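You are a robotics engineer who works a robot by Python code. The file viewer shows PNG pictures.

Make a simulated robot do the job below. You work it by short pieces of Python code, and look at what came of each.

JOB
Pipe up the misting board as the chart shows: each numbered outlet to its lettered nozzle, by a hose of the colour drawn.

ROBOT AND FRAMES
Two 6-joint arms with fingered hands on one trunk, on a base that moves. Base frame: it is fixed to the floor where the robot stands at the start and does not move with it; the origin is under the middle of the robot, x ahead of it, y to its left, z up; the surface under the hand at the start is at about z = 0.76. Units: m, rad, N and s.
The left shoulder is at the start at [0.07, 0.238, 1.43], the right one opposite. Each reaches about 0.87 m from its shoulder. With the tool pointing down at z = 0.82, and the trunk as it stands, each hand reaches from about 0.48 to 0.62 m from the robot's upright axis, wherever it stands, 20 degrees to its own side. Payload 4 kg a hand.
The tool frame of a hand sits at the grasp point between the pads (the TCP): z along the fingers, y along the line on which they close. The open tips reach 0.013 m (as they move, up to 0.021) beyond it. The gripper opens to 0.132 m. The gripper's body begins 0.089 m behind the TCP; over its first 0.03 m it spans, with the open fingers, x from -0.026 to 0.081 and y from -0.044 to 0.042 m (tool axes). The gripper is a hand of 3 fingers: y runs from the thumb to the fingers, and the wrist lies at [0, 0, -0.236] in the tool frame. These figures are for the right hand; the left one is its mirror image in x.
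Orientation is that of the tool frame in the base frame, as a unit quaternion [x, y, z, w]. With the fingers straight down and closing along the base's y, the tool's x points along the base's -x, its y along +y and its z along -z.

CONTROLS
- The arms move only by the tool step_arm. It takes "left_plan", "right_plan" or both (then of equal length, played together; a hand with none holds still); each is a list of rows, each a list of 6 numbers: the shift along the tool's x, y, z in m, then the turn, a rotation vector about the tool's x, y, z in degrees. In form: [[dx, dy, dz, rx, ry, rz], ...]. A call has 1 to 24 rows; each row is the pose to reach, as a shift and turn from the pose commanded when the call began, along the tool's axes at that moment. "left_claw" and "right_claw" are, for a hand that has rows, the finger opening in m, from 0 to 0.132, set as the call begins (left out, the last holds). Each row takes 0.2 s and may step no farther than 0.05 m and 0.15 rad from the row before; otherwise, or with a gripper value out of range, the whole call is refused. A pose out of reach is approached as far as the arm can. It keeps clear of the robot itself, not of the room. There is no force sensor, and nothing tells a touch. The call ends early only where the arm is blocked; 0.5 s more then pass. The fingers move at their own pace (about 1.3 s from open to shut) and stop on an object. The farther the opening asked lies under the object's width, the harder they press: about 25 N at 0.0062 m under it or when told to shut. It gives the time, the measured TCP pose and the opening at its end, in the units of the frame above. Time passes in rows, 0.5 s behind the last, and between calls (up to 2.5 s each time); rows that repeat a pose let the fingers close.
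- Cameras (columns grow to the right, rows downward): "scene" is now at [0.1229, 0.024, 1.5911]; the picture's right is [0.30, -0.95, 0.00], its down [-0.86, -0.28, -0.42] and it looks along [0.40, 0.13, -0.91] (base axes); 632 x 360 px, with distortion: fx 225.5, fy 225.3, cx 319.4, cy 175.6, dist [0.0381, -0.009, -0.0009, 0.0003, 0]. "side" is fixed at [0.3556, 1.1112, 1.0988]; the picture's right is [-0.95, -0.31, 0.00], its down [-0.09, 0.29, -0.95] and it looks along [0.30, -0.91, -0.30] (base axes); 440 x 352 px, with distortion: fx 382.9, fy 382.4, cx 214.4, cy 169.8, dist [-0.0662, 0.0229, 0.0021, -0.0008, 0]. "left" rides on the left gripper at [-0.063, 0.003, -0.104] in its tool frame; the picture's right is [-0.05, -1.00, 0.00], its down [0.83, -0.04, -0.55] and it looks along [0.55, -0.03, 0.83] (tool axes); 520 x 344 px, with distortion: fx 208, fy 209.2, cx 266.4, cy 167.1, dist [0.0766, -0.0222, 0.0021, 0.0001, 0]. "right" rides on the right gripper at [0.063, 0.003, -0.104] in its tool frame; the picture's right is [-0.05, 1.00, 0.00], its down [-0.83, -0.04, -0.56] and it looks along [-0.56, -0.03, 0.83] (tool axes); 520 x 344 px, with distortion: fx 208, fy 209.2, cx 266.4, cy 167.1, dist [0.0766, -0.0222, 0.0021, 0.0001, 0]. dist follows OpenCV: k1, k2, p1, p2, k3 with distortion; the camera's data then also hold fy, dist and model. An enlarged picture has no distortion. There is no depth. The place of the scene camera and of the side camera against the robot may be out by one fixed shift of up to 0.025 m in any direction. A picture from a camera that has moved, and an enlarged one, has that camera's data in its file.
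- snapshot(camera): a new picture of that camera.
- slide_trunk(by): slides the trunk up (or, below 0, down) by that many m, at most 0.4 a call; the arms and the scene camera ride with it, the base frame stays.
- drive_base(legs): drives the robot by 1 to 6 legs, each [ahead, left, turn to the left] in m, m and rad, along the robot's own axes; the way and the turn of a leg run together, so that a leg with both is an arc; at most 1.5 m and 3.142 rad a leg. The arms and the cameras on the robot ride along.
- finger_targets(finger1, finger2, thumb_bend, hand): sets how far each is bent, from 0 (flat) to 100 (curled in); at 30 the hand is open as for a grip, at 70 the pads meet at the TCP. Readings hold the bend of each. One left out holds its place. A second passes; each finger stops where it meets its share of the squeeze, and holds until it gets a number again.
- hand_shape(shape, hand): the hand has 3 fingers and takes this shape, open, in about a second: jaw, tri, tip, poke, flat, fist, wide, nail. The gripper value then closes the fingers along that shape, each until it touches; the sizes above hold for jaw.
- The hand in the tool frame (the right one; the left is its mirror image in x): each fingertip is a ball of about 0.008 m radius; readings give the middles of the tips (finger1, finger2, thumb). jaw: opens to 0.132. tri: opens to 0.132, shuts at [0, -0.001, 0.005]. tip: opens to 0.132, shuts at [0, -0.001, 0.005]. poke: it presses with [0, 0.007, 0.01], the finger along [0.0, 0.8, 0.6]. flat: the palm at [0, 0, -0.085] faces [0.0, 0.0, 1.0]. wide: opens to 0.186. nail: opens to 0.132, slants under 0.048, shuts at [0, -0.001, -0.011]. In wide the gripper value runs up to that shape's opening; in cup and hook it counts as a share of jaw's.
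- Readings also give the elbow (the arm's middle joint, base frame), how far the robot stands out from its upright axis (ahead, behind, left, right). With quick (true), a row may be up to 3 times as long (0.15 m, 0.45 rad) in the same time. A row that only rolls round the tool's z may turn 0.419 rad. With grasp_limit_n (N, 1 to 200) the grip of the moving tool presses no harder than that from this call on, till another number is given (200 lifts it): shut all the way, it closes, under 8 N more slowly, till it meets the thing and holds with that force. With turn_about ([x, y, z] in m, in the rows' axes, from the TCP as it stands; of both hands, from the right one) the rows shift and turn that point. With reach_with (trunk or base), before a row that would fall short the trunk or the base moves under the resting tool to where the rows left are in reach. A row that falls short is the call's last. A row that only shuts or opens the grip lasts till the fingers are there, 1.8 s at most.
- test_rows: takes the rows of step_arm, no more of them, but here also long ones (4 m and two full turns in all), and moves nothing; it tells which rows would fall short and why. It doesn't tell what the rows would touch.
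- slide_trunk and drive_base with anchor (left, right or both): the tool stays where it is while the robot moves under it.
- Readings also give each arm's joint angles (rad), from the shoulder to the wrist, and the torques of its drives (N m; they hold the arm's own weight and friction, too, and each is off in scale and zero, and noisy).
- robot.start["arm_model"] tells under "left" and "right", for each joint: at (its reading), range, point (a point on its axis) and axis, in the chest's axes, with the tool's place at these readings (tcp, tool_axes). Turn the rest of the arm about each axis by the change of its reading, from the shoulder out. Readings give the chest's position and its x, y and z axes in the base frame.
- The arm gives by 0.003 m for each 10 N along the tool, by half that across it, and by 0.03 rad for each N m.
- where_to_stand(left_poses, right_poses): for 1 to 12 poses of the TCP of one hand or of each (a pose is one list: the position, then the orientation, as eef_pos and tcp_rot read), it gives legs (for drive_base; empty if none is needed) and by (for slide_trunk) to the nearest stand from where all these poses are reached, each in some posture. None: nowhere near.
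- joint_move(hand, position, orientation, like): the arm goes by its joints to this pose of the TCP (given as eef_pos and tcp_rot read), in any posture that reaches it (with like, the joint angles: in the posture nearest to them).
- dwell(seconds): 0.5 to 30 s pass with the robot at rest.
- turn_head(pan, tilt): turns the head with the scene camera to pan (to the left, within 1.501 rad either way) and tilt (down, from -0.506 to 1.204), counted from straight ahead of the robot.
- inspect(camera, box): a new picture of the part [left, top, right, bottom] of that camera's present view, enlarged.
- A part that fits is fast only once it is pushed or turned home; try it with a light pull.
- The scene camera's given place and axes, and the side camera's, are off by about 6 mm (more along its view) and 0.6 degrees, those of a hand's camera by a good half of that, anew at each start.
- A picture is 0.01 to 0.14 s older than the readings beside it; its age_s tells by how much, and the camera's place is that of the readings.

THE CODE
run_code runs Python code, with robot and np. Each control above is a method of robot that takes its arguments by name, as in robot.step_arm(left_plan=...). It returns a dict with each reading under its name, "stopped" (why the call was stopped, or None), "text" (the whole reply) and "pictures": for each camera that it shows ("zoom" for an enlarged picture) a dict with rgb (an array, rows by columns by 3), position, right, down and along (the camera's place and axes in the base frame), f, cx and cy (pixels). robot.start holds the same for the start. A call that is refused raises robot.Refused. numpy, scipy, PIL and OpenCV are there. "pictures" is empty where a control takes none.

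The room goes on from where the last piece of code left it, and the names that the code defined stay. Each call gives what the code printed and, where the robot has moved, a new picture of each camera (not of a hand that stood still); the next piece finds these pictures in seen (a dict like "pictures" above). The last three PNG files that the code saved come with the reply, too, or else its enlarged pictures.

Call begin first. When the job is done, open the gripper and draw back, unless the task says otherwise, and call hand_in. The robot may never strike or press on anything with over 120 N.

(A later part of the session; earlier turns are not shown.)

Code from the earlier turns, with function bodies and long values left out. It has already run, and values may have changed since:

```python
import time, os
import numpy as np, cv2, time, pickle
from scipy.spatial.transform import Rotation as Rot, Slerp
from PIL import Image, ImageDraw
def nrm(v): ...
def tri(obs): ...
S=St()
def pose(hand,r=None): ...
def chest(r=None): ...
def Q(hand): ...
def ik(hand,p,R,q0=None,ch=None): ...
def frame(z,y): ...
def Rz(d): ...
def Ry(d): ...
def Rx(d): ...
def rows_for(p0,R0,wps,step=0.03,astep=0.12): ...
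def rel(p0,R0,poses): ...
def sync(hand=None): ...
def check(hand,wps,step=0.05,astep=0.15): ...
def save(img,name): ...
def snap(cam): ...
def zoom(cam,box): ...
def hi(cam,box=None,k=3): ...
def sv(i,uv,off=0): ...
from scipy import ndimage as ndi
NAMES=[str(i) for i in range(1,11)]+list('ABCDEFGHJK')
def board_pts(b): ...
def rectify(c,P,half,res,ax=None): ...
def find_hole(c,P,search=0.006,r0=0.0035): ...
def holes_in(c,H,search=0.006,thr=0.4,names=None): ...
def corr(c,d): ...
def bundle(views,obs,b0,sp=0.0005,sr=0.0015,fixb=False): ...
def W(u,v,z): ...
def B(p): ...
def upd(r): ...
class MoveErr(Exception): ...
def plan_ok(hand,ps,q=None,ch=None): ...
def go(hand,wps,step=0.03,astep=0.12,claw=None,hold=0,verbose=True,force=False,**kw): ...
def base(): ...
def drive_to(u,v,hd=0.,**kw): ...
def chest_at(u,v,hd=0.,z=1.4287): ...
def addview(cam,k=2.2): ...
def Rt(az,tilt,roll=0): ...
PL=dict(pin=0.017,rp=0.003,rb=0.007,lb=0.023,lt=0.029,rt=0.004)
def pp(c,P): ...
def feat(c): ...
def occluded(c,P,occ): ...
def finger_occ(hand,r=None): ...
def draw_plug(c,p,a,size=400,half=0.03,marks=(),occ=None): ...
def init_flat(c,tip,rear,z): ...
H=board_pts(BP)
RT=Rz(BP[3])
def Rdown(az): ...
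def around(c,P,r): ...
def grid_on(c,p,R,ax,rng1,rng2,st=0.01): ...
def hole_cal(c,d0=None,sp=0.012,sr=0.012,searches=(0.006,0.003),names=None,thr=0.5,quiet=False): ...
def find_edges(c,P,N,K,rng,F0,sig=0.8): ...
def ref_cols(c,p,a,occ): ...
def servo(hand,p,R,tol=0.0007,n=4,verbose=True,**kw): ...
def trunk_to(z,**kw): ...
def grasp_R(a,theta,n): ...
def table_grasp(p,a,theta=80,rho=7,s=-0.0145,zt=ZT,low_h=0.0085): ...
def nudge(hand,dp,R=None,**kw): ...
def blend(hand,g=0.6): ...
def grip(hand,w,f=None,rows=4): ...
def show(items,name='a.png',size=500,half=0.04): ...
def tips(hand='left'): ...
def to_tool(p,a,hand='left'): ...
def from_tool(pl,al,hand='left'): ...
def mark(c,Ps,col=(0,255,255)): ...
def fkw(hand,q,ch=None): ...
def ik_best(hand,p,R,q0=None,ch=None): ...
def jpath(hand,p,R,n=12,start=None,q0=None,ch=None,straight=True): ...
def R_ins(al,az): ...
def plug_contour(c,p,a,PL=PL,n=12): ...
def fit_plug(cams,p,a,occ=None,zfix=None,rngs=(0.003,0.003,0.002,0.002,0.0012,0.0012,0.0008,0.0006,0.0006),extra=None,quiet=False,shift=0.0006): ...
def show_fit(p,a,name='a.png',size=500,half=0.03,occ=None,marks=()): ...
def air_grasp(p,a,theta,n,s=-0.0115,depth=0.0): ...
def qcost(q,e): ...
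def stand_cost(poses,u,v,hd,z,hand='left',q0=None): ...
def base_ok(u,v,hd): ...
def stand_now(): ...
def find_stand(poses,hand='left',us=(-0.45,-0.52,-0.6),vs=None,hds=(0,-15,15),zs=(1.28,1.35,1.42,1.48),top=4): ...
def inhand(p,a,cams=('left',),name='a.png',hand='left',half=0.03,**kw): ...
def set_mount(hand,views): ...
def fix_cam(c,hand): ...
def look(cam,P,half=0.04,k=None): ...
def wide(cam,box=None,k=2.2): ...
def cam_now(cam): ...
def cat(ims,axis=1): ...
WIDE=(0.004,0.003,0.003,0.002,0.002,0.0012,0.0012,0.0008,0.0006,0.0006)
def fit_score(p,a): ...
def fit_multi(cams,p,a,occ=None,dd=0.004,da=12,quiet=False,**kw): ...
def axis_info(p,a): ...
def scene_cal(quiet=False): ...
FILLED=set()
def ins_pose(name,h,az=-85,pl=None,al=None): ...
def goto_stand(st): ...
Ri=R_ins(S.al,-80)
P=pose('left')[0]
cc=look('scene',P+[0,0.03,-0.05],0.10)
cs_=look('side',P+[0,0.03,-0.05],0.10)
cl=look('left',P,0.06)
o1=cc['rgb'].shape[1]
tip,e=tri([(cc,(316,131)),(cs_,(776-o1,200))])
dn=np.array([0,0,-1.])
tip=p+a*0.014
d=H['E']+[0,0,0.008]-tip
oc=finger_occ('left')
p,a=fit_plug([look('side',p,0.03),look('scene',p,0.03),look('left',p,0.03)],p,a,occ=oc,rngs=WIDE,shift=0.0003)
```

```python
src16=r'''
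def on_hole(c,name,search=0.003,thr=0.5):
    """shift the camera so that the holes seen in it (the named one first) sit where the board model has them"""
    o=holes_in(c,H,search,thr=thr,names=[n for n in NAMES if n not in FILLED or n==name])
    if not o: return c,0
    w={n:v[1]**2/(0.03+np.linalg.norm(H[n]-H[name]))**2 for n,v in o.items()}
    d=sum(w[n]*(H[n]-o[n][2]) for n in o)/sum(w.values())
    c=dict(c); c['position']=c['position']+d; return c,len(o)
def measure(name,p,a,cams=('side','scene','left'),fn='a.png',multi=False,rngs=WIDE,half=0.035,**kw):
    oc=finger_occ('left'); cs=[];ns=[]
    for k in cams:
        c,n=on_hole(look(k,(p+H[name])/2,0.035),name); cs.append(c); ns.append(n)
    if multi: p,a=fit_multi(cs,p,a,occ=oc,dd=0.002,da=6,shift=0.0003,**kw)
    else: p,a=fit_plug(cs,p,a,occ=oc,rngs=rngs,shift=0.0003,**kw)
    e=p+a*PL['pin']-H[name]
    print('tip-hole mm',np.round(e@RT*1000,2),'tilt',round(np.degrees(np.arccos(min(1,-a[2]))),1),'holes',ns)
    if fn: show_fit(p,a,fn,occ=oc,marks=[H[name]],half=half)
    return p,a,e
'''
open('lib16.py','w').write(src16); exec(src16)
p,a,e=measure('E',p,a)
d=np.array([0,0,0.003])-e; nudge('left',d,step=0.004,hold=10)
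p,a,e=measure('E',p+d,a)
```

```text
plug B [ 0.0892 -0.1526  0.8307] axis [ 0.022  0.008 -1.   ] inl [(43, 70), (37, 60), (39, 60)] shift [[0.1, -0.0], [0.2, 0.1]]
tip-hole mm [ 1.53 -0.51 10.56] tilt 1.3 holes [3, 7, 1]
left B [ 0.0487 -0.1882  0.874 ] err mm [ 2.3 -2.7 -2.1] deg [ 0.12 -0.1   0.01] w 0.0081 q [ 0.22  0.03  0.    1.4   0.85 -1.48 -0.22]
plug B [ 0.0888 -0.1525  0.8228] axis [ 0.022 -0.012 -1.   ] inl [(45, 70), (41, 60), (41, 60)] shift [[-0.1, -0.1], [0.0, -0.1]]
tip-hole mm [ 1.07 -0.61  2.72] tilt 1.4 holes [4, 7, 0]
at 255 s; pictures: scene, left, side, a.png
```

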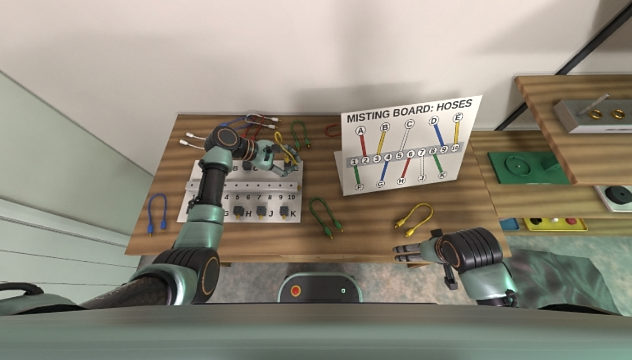

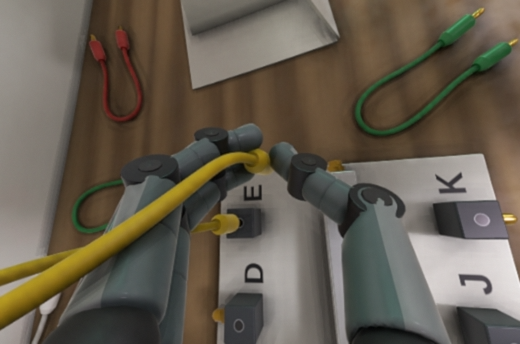

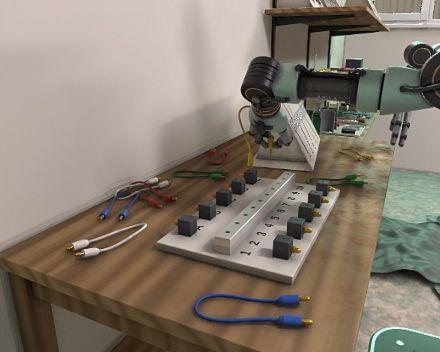

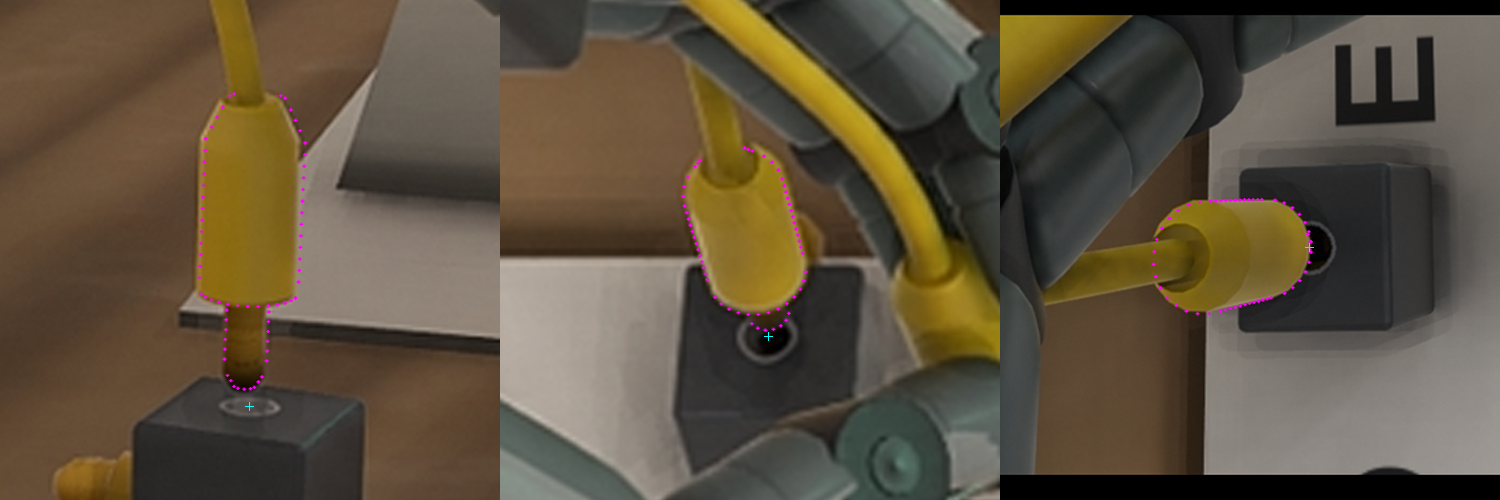

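```python
d=-e*[1,1,0]; nudge('left',d,step=0.004,hold=6)
p,a,e=measure('E',p+d,a,fn=None)
ims=[]
for k in range(3):
    nudge('left',[0,0,-0.007],step=0.002,hold=2)
    c=look('side',H['E']+[0,0,0.015],0.035); show([(c,H['E']+[0,0,0.015])],'t.png',half=0.035); ims.append(np.array(Image.open('t.png')))
os.remove('t.png'); save(cat(ims),'a.png')
```

```text
left B [ 0.0472 -0.1877  0.8744] err mm [ 1.8 -2.8 -1.7] deg [ 0.12 -0.1   0.01] w 0.0081 q [ 0.22  0.03  0.    1.4   0.85 -1.48 -0.21]
plug B [ 0.0877 -0.152   0.8225] axis [ 0.001  0.014 -1.   ] inl [(44, 70), (46, 60), (39, 60)] shift [[-0.2, 0.0], [-0.1, -0.2]]
tip-hole mm [-0.27  0.2   2.38] tilt 0.8 holes [4, 7, 0]
left B [ 0.0471 -0.1872  0.8677] err mm [ 1.7 -2.3 -1.4] deg [ 0.12 -0.1   0.01] w 0.0081 q [ 0.22  0.03  0.    1.38  0.85 -1.46 -0.23]
left B [ 0.0469 -0.1865  0.8617] err mm [ 1.5 -1.6 -0.4] deg [ 0.12 -0.1   0.01] w 0.0081 q [ 0.22  0.03  0.    1.36  0.85 -1.45 -0.24]
left B [ 0.0471 -0.1873  0.8538] err mm [ 1.7 -2.4 -1.3] deg [ 0.19 -0.18  0.05] w 0.008 q [ 0.22  0.03  0.    1.33  0.86 -1.44 -0.26]
at 261 s; pictures: scene, left, side, a.png
```

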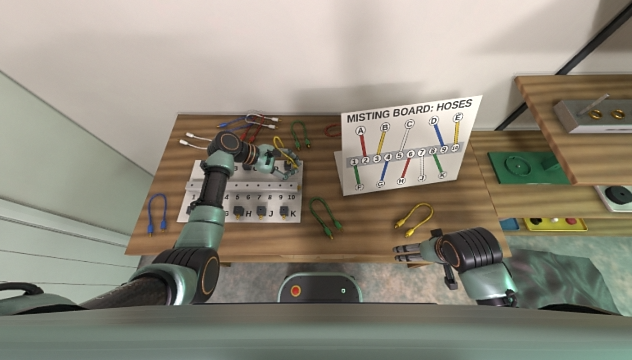

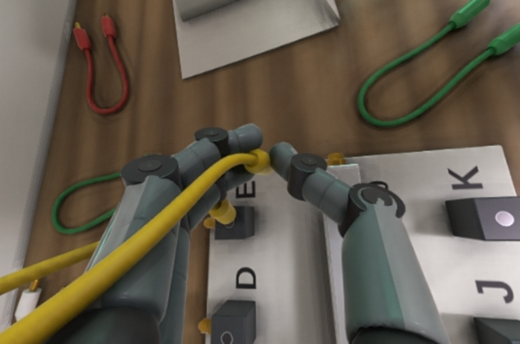

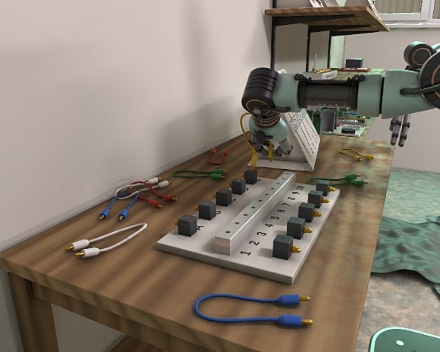

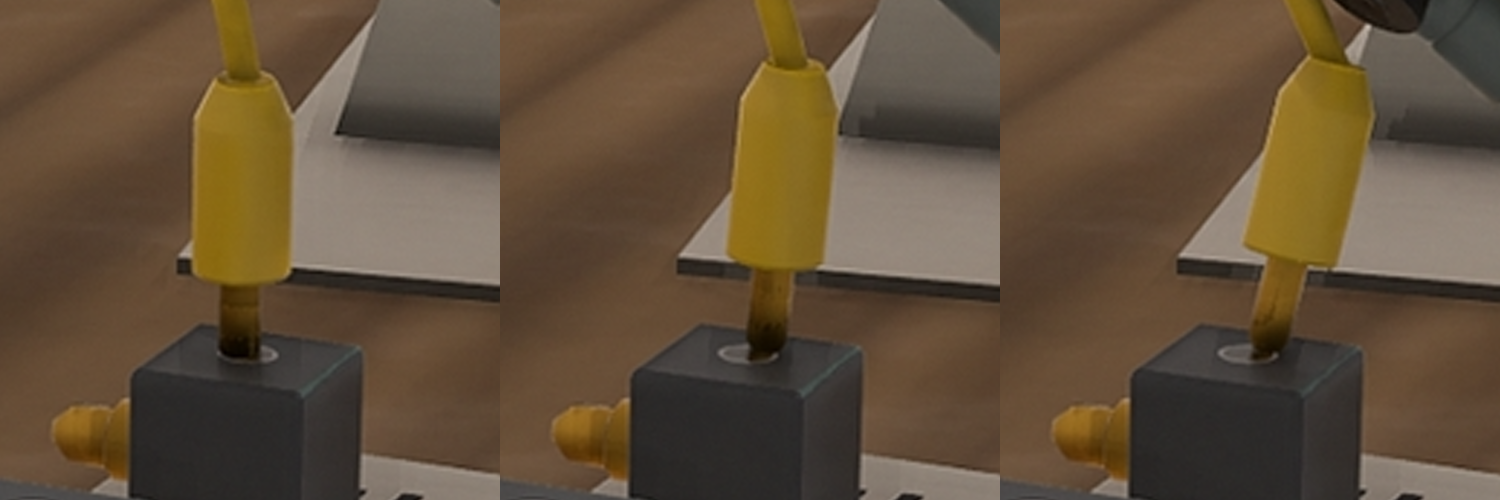

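```python
nudge('left',[0,0,0.024],step=0.004,hold=12)
p=H['E']+[0,0,0.0195]; a=dn
p,a,e=measure('E',p,a,fn=None)
d=np.array([0,0,0.002])-e; nudge('left',d,step=0.001,hold=6)
p,a,e=measure('E',p+d,a,fn=None)
def crop(c,P,size=400,half=0.03):
    u=pp(c,P)[0]; r=half*c['f']/((P-c['position'])@c['along']); s=size/(2*r)
    return cv2.warpAffine(c['rgb'],np.array([[s,0,size/2-s*u[0]],[0,s,size/2-s*u[1]]]),(size,size),flags=cv2.INTER_CUBIC)
ims=[]
for k in range(5):
    d=-0.7*e*[1,1,0]*(k<2)+[0,0,-0.002]
    nudge('left',d,step=0.001,hold=3,verbose=False)
    p,a,e=measure('E',p+d*[1,1,0.7],a,fn=None,rngs=WIDE[2:])
    ims.append(np.vstack([crop(S.fc[0],H['E']+[0,0,0.015],320),crop(S.fc[1],H['E']+[0,0,0.015],320)]))
save(cat(ims),'a.png')
```

```text
left B [ 0.0452 -0.1875  0.8787] err mm [-0.2 -2.6 -0.4] deg [ 0.12 -0.1   0.01] w 0.008 q [ 0.21  0.03  0.    1.42  0.85 -1.48 -0.2 ]
plug B [ 0.0832 -0.1477  0.8297] axis [ 0.028 -0.004 -1.   ] inl [(44, 70), (37, 58), (37, 55)] shift [[-0.2, 0.1], [0.1, -0.2]]
tip-hole mm [-4.41  4.26  9.63] tilt 1.6 holes [4, 7, 0]
left B [ 0.0507 -0.1913  0.8715] err mm [ 0.9 -2.1 -0. ] deg [ 0.12 -0.1   0.01] w 0.008 q [ 0.22  0.02  0.    1.37  0.84 -1.46 -0.22]
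plug B [ 0.088  -0.1512  0.8224] axis [ 0.016  0.004 -1.   ] inl [(44, 70), (40, 58), (36, 55)] shift [[-0.2, -0.1], [0.3, -0.3]]
tip-hole mm [0.2  0.81 2.27] tilt 0.9 holes [4, 7, 0]
plug B [ 0.0882 -0.1524  0.821 ] axis [ 0.024 -0.011 -1.   ] inl [(43, 70), (42, 58), (40, 55)] shift [[-0.0, -0.1], [0.1, -0.0]]
tip-hole mm [ 0.51 -0.53  0.92] tilt 1.5 holes [4, 7, 0]
plug B [ 0.0877 -0.1512  0.8187] axis [ 0.02  -0.011 -1.   ] inl [(40, 70), (38, 58), (40, 60)] shift [[-0.2, 0.0], [0.0, -0.2]]
tip-hole mm [-0.01  0.63 -1.43] tilt 1.3 holes [5, 6, 0]
plug B [ 0.089  -0.1526  0.8186] axis [ 0.014 -0.015 -1.   ] inl [(41, 70), (38, 60), (36, 58)] shift [[0.1, -0.2], [0.0, 0.1]]
tip-hole mm [ 1.18 -0.82 -1.5 ] tilt 1.2 holes [5, 6, 0]
plug B [ 0.0891 -0.153   0.8197] axis [ 0.13  -0.031 -0.991] inl [(42, 70), (50, 62), (31, 52)] shift [[-0.2, -0.2], [-0.1, -0.1]]
tip-hole mm [ 2.93 -1.43 -0.33] tilt 7.7 holes [4, 7, 0]
plug B [ 0.0883 -0.1518  0.8209] axis [ 0.276  0.199 -0.94 ] inl [(15, 72), (45, 52), (18, 52)] shift [[-0.3, -0.2], [0.2, -0.3]]
tip-hole mm [4.12 2.97 1.65] tilt 19.9 holes [4, 7, 0]
at 277 s; pictures: scene, left, side, a.png
```

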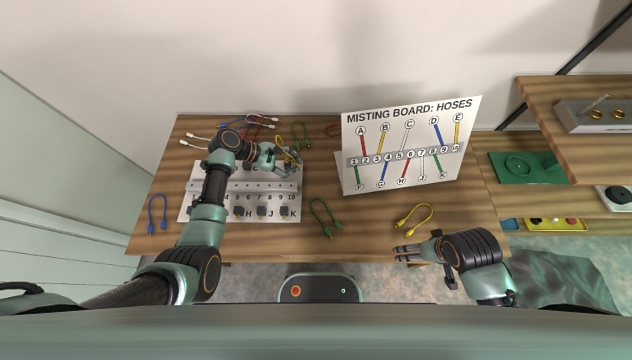

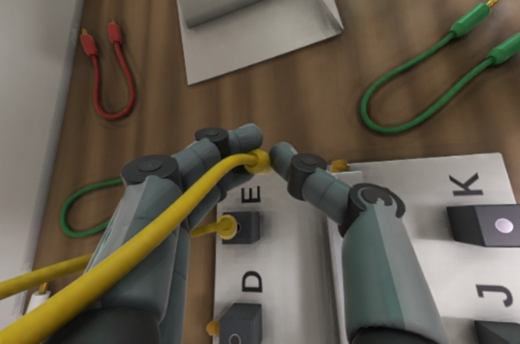

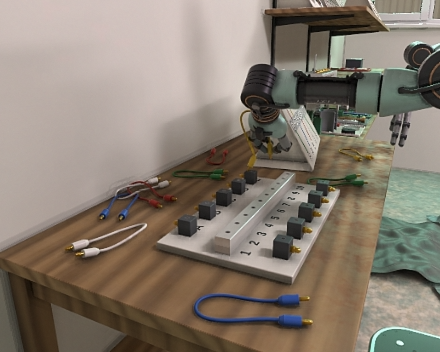

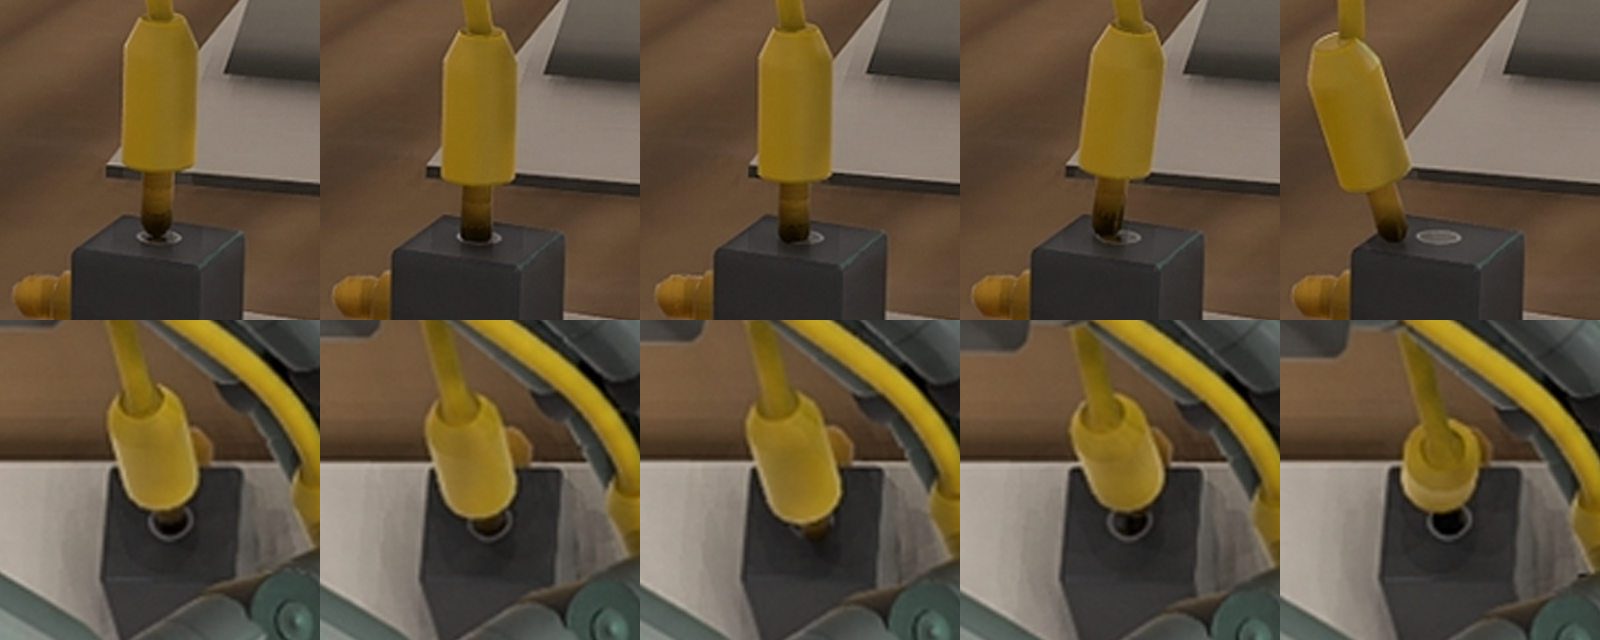

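```python
nudge('left',[0,0,0.04],step=0.008,hold=3)
blend('left',0.7)
pi_,Ri=ins_pose('10',0.06,-80); go('left',(pi_,Ri),step=0.01,hold=2)
pi_,Ri=ins_pose('10',0.012,-80); go('left',(pi_,Ri),step=0.008,hold=4)
p,a=from_tool(S.pl,S.al)
p,a,e=measure('10',p,a,multi=True)
pl,al=to_tool(p,a); print(pl*1000,al,S.pl*1000,S.al)
```

```text
left B [ 0.0519 -0.192   0.9015] err mm [ 2.6 -2.7 -0. ] deg [ 0.12 -0.1   0.01] w 0.008 q [ 0.22  0.02  0.    1.47  0.84 -1.53 -0.15]
left B [-0.0029 -0.1706  0.8984] err mm [-1.   0.4  0.7] deg [ 0.19 -0.18  0.05] w 0.008 q [ 0.05  0.09  0.    1.66  0.9  -1.54 -0.13]
left B [-0.0028 -0.172   0.8488] err mm [-0.9 -1.  -0.9] deg [ 0.12 -0.1   0.01] w 0.008 q [ 0.06  0.08  0.    1.51  0.9  -1.44 -0.25]
score 5.24 plug B [ 0.0003 -0.174   0.8335] axis [-0.046 -0.129 -0.991] inl [(46, 55), (14, 23), (18, 34)] shift [[-0.1, 0.1], [0.0, -0.1]]
tip-hole mm [-0.31 -4.8  13.53] tilt 7.9 holes [7, 5, 1]
[ 9.9314 -0.7562 12.1716] [ 0.5871 -0.2898  0.7559] [12.6019 -2.6702 12.0643] [ 0.6944 -0.2542  0.6732]
at 283 s; pictures: scene, left, side, a.png
```

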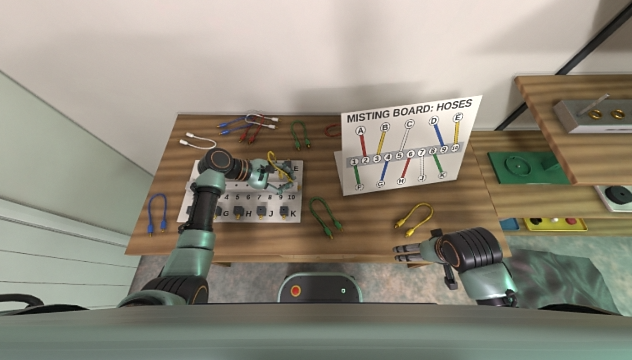

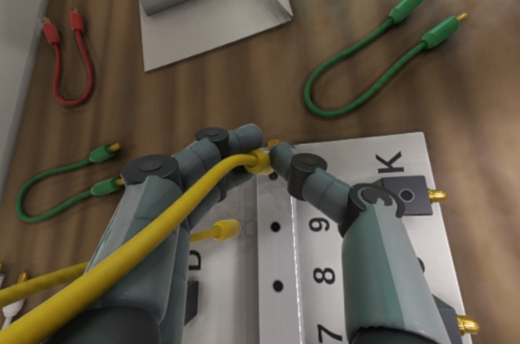

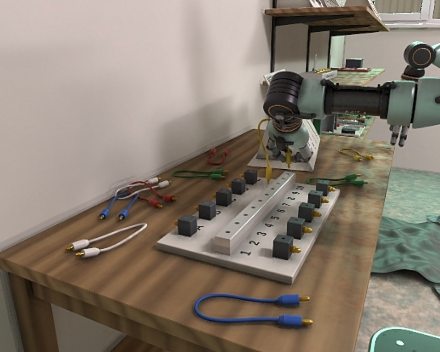

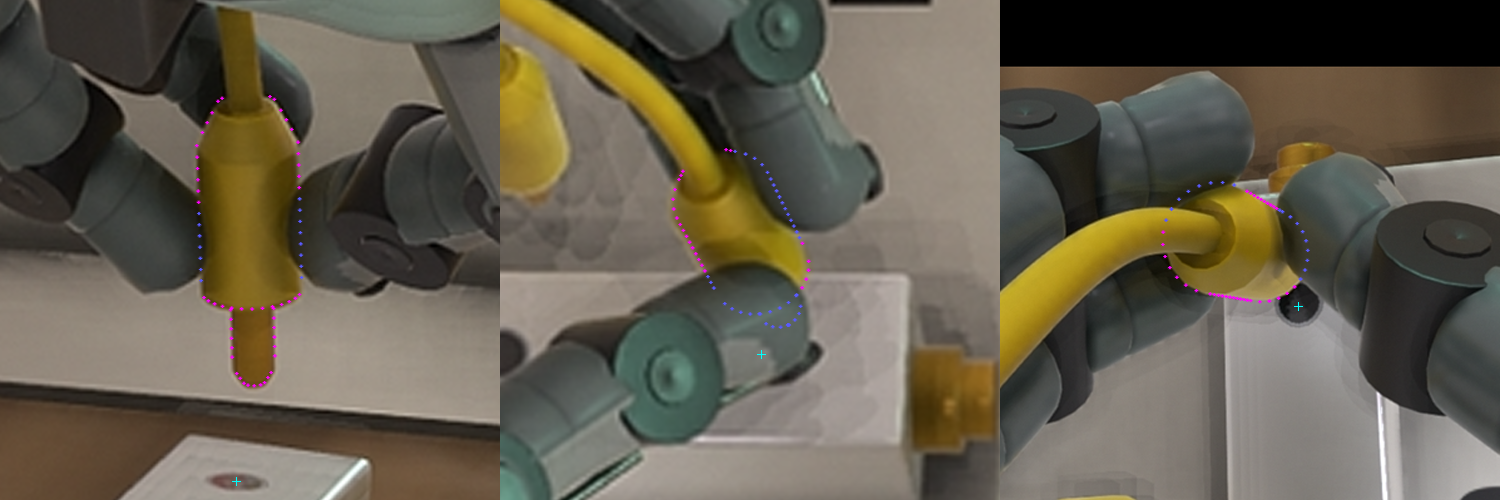

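```python
def align(name,p,a,h,step=0.004,hold=3,gain=1.0,rot=True):
    """turn the hand about the pin tip so the plug is upright, and put the tip h over the hole"""
    tip=p+a*PL['pin']; dn=np.array([0,0,-1.]); ax=np.cross(a,dn); s=np.linalg.norm(ax)
    M=Rot.from_rotvec(ax/max(s,1e-9)*np.arcsin(min(s,1))*(1 if rot else 0)).as_matrix()
    pm,Rm=pose('left'); pc,Rc=S.cmd['left']; tgt=H[name]+[0,0,h]
    tgt=tip+(tgt-tip)*[gain,gain,1]
    dp=(tgt+M@(pm-tip))-pm
    go('left',(pc+dp,M@Rc),step=step,astep=0.04,hold=hold,verbose=False)
    a2=M@a; return tgt-a2*PL['pin'],a2
grip('left',0,f=18,rows=6)
p,a,e=measure('10',p,a,fn=None)
p,a=align('10',p,a,0.005); p,a,e=measure('10',p,a,fn=None)
p,a=align('10',p,a,0.002); p,a,e=measure('10',p,a)
print(S.r['left_width'],to_tool(p,a))
```

```text
grip 0.0055 [72.0, 66.0, 69.0] [[-12.1, 4.3, 1.8], [12.0, 13.9, 6.0], [-0.5, -8.3, 3.2]]
plug B [ 0.0013 -0.1751  0.834 ] axis [-0.113 -0.254 -0.961] inl [(39, 43), (20, 22), (16, 20)] shift [[-0.1, 0.1], [-0.0, -0.1]]
tip-hole mm [-0.27 -7.69 14.41] tilt 16.1 holes [6, 5, 1]
plug B [ 0.0012 -0.1726  0.8249] axis [ 0.041 -0.124 -0.991] inl [(34, 51), (13, 16), (7, 20)] shift [[0.0, 0.0], [0.0, 0.0]]
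tip-hole mm [ 1.82 -3.38  4.89] tilt 7.5 holes [6, 5, 0]
plug B [ 0.0003 -0.1738  0.8226] axis [ 0.029 -0.092 -0.995] inl [(36, 52), (9, 15), (7, 15)] shift [[0.0, -0.1], [-0.0, 0.0]]
tip-hole mm [ 0.71 -4.05  2.58] tilt 5.6 holes [5, 5, 0]
0.0055 (array([0.0059, 0.0016, 0.016 ]), array([ 0.2963, -0.2287,  0.9273]))
at 289 s; pictures: scene, left, side, a.png
```

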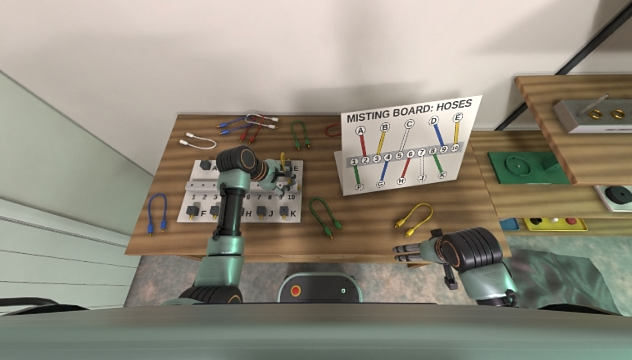

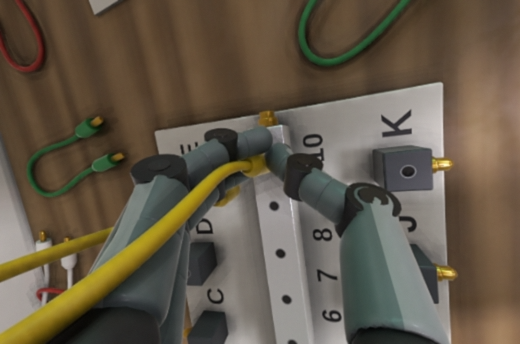

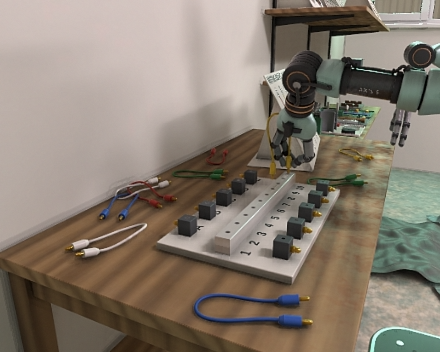

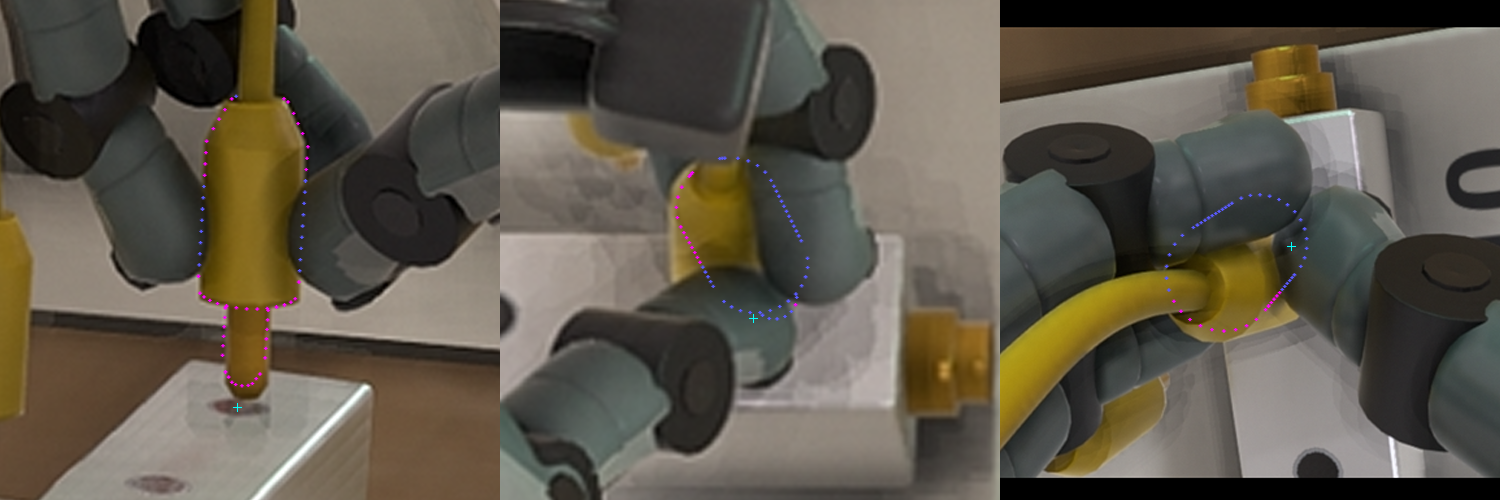

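```python
oc=finger_occ('left'); cs3=[on_hole(look(k,p,0.035),'10')[0] for k in('side','scene','left')]
rear=p-a*0.028; res=[]
for tv in [-0.1,0,0.1,0.2,0.3,0.4]:
    a0=nrm(RT@np.array([0.03+0.27*0,tv,-1])); 
    a0=nrm(a+ (tv+0.09)*nrm(-np.array(cs3[0]['along'])*[1,1,0]))
    p1,a1=fit_plug(cs3,rear+a0*0.028,a0,occ=oc,rngs=WIDE,shift=0.0003,quiet=True)
    s=fit_score(p1,a1); res.append((s,p1,a1)); print(round(s,2),B(p1),a1@RT,S.inl)
s,p,a=max(res,key=lambda t:t[0]); p,a=fit_plug(cs3,p,a,occ=oc,rngs=WIDE[4:],shift=0.0003); show_fit(p,a,occ=oc,marks=[H['10']])
print((p+a*0.014-H['10'])@RT*1000,to_tool(p,a))
```

```text
3.84 [ 0.0003 -0.1736  0.8226] [ 0.0278 -0.0845 -0.996 ] [(37, 52), (11, 17), (5, 16)]
3.66 [ 0.0003 -0.1737  0.8226] [ 0.03   -0.092  -0.9953] [(36, 52), (12, 17), (4, 16)]
4.62 [-0.0013 -0.1696  0.8229] [-0.0476  0.1036 -0.9935] [(46, 53), (18, 20), (4, 20)]
4.5 [-0.0013 -0.1696  0.8229] [-0.049   0.1036 -0.9934] [(45, 53), (18, 20), (4, 20)]
4.68 [-0.0013 -0.1696  0.8229] [-0.0493  0.1061 -0.9931] [(47, 54), (18, 20), (5, 20)]
3.14 [-0.0049 -0.1698  0.8232] [-0.2171  0.0743 -0.9733] [(23, 56), (17, 17), (6, 19)]
plug B [-0.0013 -0.1696  0.8229] axis [-0.048  0.105 -0.993] inl [(45, 53), (18, 20), (4, 20)] shift [[0.0, -0.1], [0.0, -0.0]]
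[-1.9553  2.8747  2.9047] (array([ 0.0091, -0.0006,  0.0137]), array([ 0.4495, -0.3364,  0.8275]))
at 289 s; pictures: a.png
```

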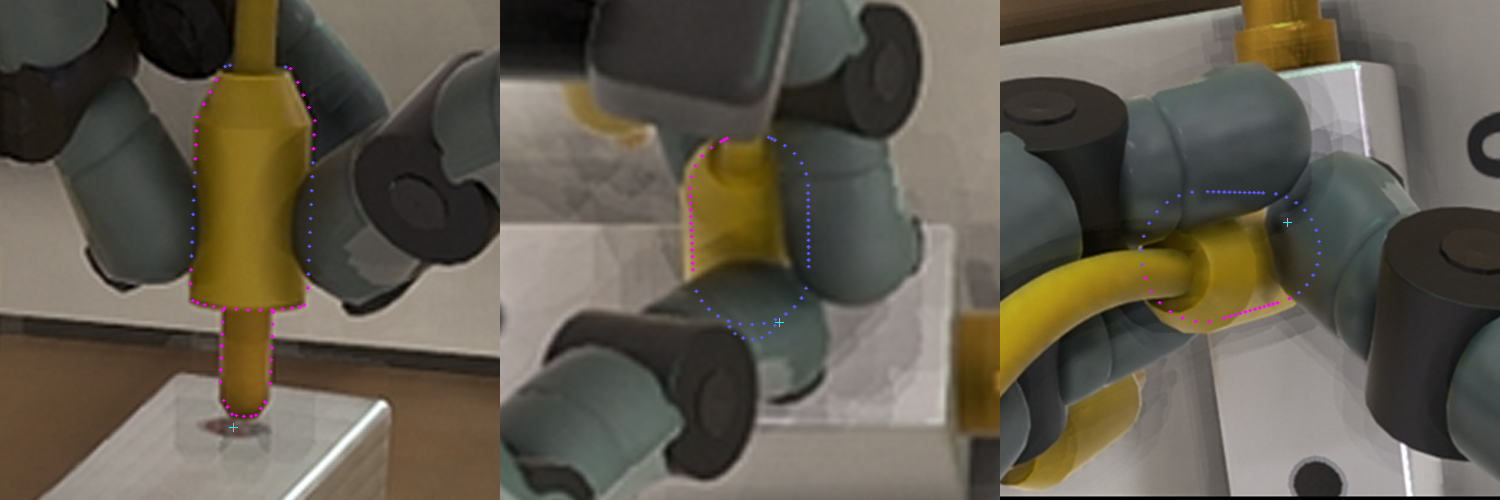

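```python
src17=r'''
def likeness(pr,ref):
    c0=ref[...,:3]; m0=np.linalg.norm(c0,axis=-1); ch=pr[...,:3]; m=np.linalg.norm(ch,axis=-1)+1e-6
    cs=(ch*c0).sum(-1)/(m*m0+1e-9); ang=np.arccos(np.clip(cs,-1,1))
    col=np.clip((m/(m0+1e-6)-0.25)/0.3,0,1)*np.exp(-(ang/0.3)**2)
    wh=np.clip(1.5-np.linalg.norm(ch-c0,axis=-1)/0.2,0,1)*np.clip(1.7+(pr[...,3]-ref[...,3])/0.4,0,1)
    return np.where(m0>0.45,col,wh)
def find_edges(c,P,N,K,rng,F0,sig=0.9):
    uv=pp(c,P); n2=pp(c,P+N*0.0005)-uv; sc=np.linalg.norm(n2,axis=1)/0.0005; n2/=np.linalg.norm(n2,axis=1)[:,None]
    t2=np.stack([-n2[:,1],n2[:,0]],1); mpp=np.median(sc); Rr=max(2.5,rng*mpp); ts=np.arange(-Rr-3,Rr+3.01,0.25)
    F=feat(c); pr=0
    for k in(-1,0,1):
        X=uv[:,None]+n2[:,None]*ts[None,:,None]+t2[:,None]*k
        pr=pr+cv2.remap(F,X[...,0].astype(np.float32),X[...,1].astype(np.float32),cv2.INTER_LINEAR)/3
    g=np.linalg.norm(pr[:,16:-8]-pr[:,8:-16],axis=2); tt=ts[12:-12]
    body=np.isin(K,[0,1,3]); ref=np.where(body[:,None],F0[0],F0[1])
    L=likeness(pr,ref[:,None]); Lin,Lout=L[:,:-24],L[:,24:]
    gs=np.minimum(g,0.6)*(0.12+0.88*Lin)*np.clip(0.3+(Lin-Lout)*1.2,0.08,1)
    j=(gs*np.exp(-(tt/(sig*Rr))**2/2)).argmax(1); i=np.arange(len(j)); st=gs[i,j]
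    # the place of the edge: where the plain colour changes fastest
    I=c.get('_I')
    if I is None: I=c['_I']=ndi.gaussian_filter(c['rgb'].astype(np.float32),(0.7,0.7,0))
    X=uv[:,None]+n2[:,None]*ts[None,:,None]; pi=cv2.remap(I,X[...,0].astype(np.float32),X[...,1].astype(np.float32),cv2.INTER_LINEAR)
    g2=np.linalg.norm(pi[:,15:-9]-pi[:,9:-15],axis=2)
    for _ in range(6):
        jl,jr=np.maximum(j-1,0),np.minimum(j+1,len(tt)-1)
        j=np.where(g2[i,jr]>g2[i,j],jr,np.where(g2[i,jl]>g2[i,j],jl,j))
    h,w=F.shape[:2]
    ok=(st>0.025)&(j>0)&(j<len(tt)-1)&(uv[:,0]>3)&(uv[:,0]<w-3)&(uv[:,1]>3)&(uv[:,1]<h-3)
    return uv+n2*tt[j][:,None],n2,np.where(ok,np.minimum(st/0.15,1),0),mpp
def finger_occ(hand,r=None):
    r=r or S.r; p,R=pose(hand,r); occ=[]
    for i,t in enumerate(r[hand+'_fingertips']):
        t=np.array(t); sg=1 if i<2 else -1
        if r[hand+'_shape']=='nail': J=[t,t+[0,sg*0.019,-0.004],t+[0,sg*0.036,-0.028]]
        elif i<2: J=[t,t+[0,0.015,-0.014],np.array([t[0],0.045+0.3*(t[1]-0.015),-0.042])]
        else: J=[t,t+[0,-0.010,-0.017],np.array([0,-0.046+0.3*(t[1]+0.015),-0.043])]
        J.append(np.array([t[0],sg*0.032,-0.09]))
        for k,(r0,r1) in enumerate([(0.0083,0.0095),(0.010,0.0115),(0.012,0.013)]):
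            for s in np.linspace(0,1,6 if k<2 else 9): occ.append((p+R@(J[k]*(1-s)+J[k+1]*s),r0+(r1-r0)*s))
    sx=-1 if hand=='left' else 1
    for y in(-0.018,0,0.018):
        for z in(-0.112,-0.13): occ.append((p+R@np.array([0,y,z]),0.029))
    for z in np.arange(-0.15,-0.26,-0.02): occ.append((p+R@np.array([0,0,z]),0.036))
    occ.append((p+R@np.array([sx*0.068,0,-0.119]),0.0135))
    return occ
def crop(c,P,size=400,half=0.03):
    u=pp(c,P)[0]; r=half*c['f']/((P-c['position'])@c['along']); s=size/(2*r)
    return cv2.warpAffine(c['rgb'],np.array([[s,0,size/2-s*u[0]],[0,s,size/2-s*u[1]]]),(size,size),flags=cv2.INTER_CUBIC)
def align(name,p,a,h,step=0.004,hold=3,gain=1.0,rot=1.0,yaw=0):
    tip=p+a*PL['pin']; dn=np.array([0,0,-1.]); ax=np.cross(a,dn); s=np.linalg.norm(ax)
    M=Rz(yaw)@Rot.from_rotvec(ax/max(s,1e-9)*np.arcsin(min(s,1))*rot).as_matrix()
    pm,Rm=pose('left'); pc,Rc=S.cmd['left']; tgt=H[name]+[0,0,h]
    tgt=tip+(tgt-tip)*[gain,gain,1]
    dp=(tgt+M@(pm-tip))-pm
    go('left',(pc+dp,M@Rc),step=step,astep=0.05,hold=hold,verbose=False)
    a2=M@a; return tgt-a2*PL['pin'],a2
'''
open('lib17.py','w').write(src17); exec(src17)
oc=finger_occ('left')
p,a=fit_plug(cs3,p,a,occ=oc,rngs=WIDE,shift=0.0003); show_fit(p,a,'b.png',occ=oc,marks=[H['10']])
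print(pose('left')[1][:,2]@RT)
p,a=align('10',p,a,0.010); p,a=align('10',p,a,0.006,yaw=-35); print(pose('left')[1][:,2]@RT,Q('left'))
p,a,e=measure('10',p,a,multi=True)
```

```text
plug B [-0.0014 -0.1687  0.8228] axis [-0.057  0.121 -0.991] inl [(54, 57), (5, 13), (10, 21)] shift [[-0.3, 0.0], [-0.1, -0.3]]
[ 0.1763 -0.4271 -0.8868]
[-0.1215 -0.5633 -0.8173] [ 0.236 -0.016  0.     1.372  0.59  -1.724 -0.799]
score 5.91 plug B [-0.0002 -0.1711  0.8259] axis [-0.019  0.    -1.   ] inl [(46, 47), (14, 16), (14, 23)] shift [[-0.0, 0.0], [-0.1, 0.0]]
tip-hole mm [-0.43 -0.07  5.77] tilt 1.1 holes [6, 4, 0]
at 293 s; pictures: scene, left, side, b.png, a.png
```

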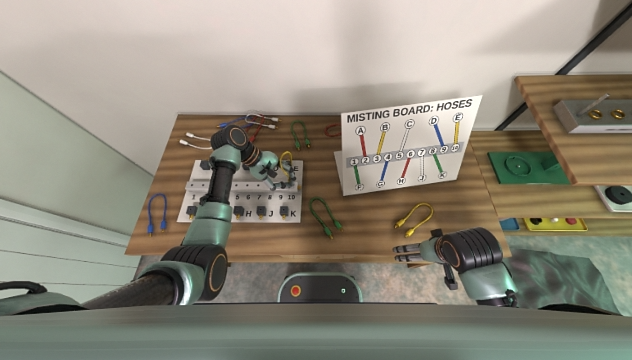

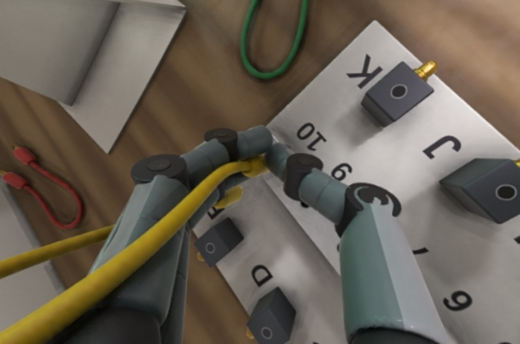

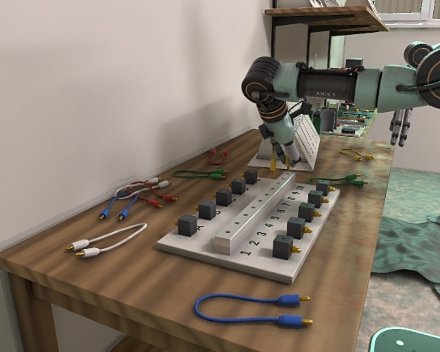

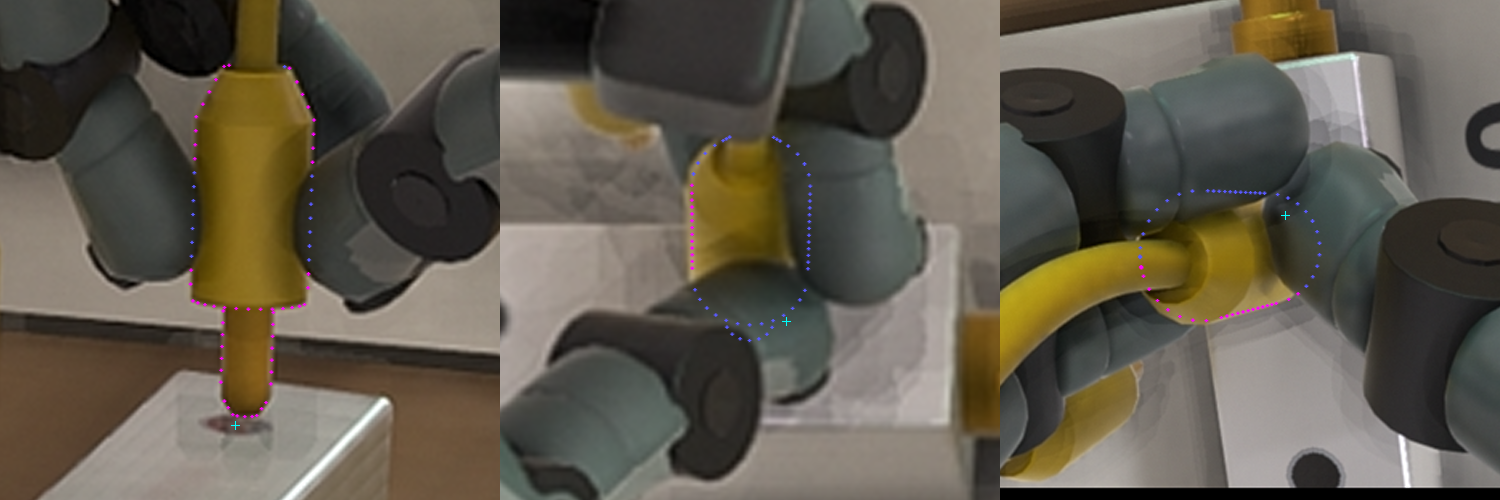

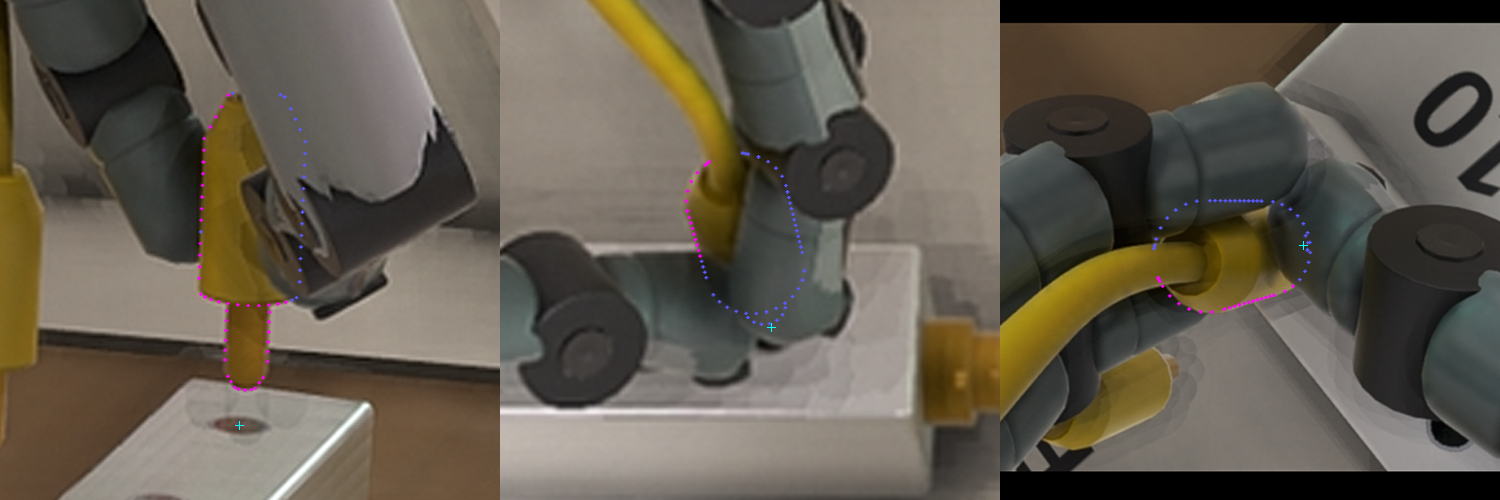

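```python
p,a=align('10',p,a,0.002,rot=0,gain=1.3); p,a,e=measure('10',p,a,fn=None,rngs=WIDE[3:])
ims=[]
for k in range(4):
    d=np.array([0,0,-0.0035])-(e*[1,1,0]*0.8 if k==0 else 0)
    nudge('left',d,step=0.001,hold=2)
    p,a,e=measure('10',p+d*0.8,a,fn=None,rngs=WIDE)
    ims.append(np.vstack([crop(S.fc[0],H['10']+[0,0,0.015],400),crop(S.fc[2],H['10']+[0,0,0.015],400)]))
save(cat(ims),'a.png')
```

```text
plug B [ 0.0007 -0.1709  0.8224] axis [-0.024 -0.007 -1.   ] inl [(42, 45), (13, 16), (4, 23)] shift [[-0.0, -0.0], [0.0, -0.1]]
tip-hole mm [0.38 0.   2.33] tilt 1.4 holes [6, 4, 0]
left B [-0.0051 -0.1686  0.8347] err mm [-0.8 -0.7  0.5] deg [0.28 0.32 0.12] w 0.0054 q [ 0.24 -0.02  0.    1.35  0.59 -1.7  -0.81]
plug B [ 0.0004 -0.171   0.8192] axis [-0.019 -0.004 -1.   ] inl [(38, 48), (13, 15), (3, 22)] shift [[0.0, -0.0], [-0.0, 0.0]]
tip-hole mm [ 0.14 -0.02 -0.89] tilt 1.1 holes [6, 4, 1]
left B [-0.0051 -0.1673  0.8316] err mm [-0.8  0.6  0.9] deg [0.28 0.32 0.12] w 0.0056 q [ 0.24 -0.02  0.    1.34  0.59 -1.7  -0.82]
plug B [ 0.0009 -0.1731  0.8163] axis [ 0.009 -0.109 -0.994] inl [(29, 42), (12, 14), (4, 20)] shift [[-0.0, -0.1], [-0.0, -0.0]]
tip-hole mm [ 1.   -3.67 -3.78] tilt 6.3 holes [6, 4, 1]
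left B [-0.0053 -0.1693  0.8269] err mm [-1.  -1.4 -0.3] deg [0.17 0.03 0.22] w 0.0057 q [ 0.24 -0.01  0.    1.32  0.59 -1.69 -0.83]
plug B [ 0.0019 -0.1749  0.8128] axis [-0.005 -0.195 -0.981] inl [(30, 43), (0, 11), (5, 20)] shift [[-0.0, 0.0], [-0.0, 0.0]]
tip-hole mm [ 1.84 -6.65 -7.  ] tilt 11.3 holes [6, 4, 2]
left B [-0.0053 -0.1681  0.8264] err mm [-0.9 -0.2  2.7] deg [0.14 0.16 0.3 ] w 0.0059 q [ 0.24 -0.01  0.    1.32  0.59 -1.68 -0.83]
plug B [ 0.0023 -0.1756  0.8121] axis [ 0.023 -0.224 -0.974] inl [(24, 40), (7, 16), (7, 18)] shift [[-0.0, 0.0], [-0.1, 0.0]]
tip-hole mm [ 2.63 -7.73 -7.66] tilt 13.0 holes [6, 5, 1]
at 300 s; pictures: scene, left, side, a.png
```

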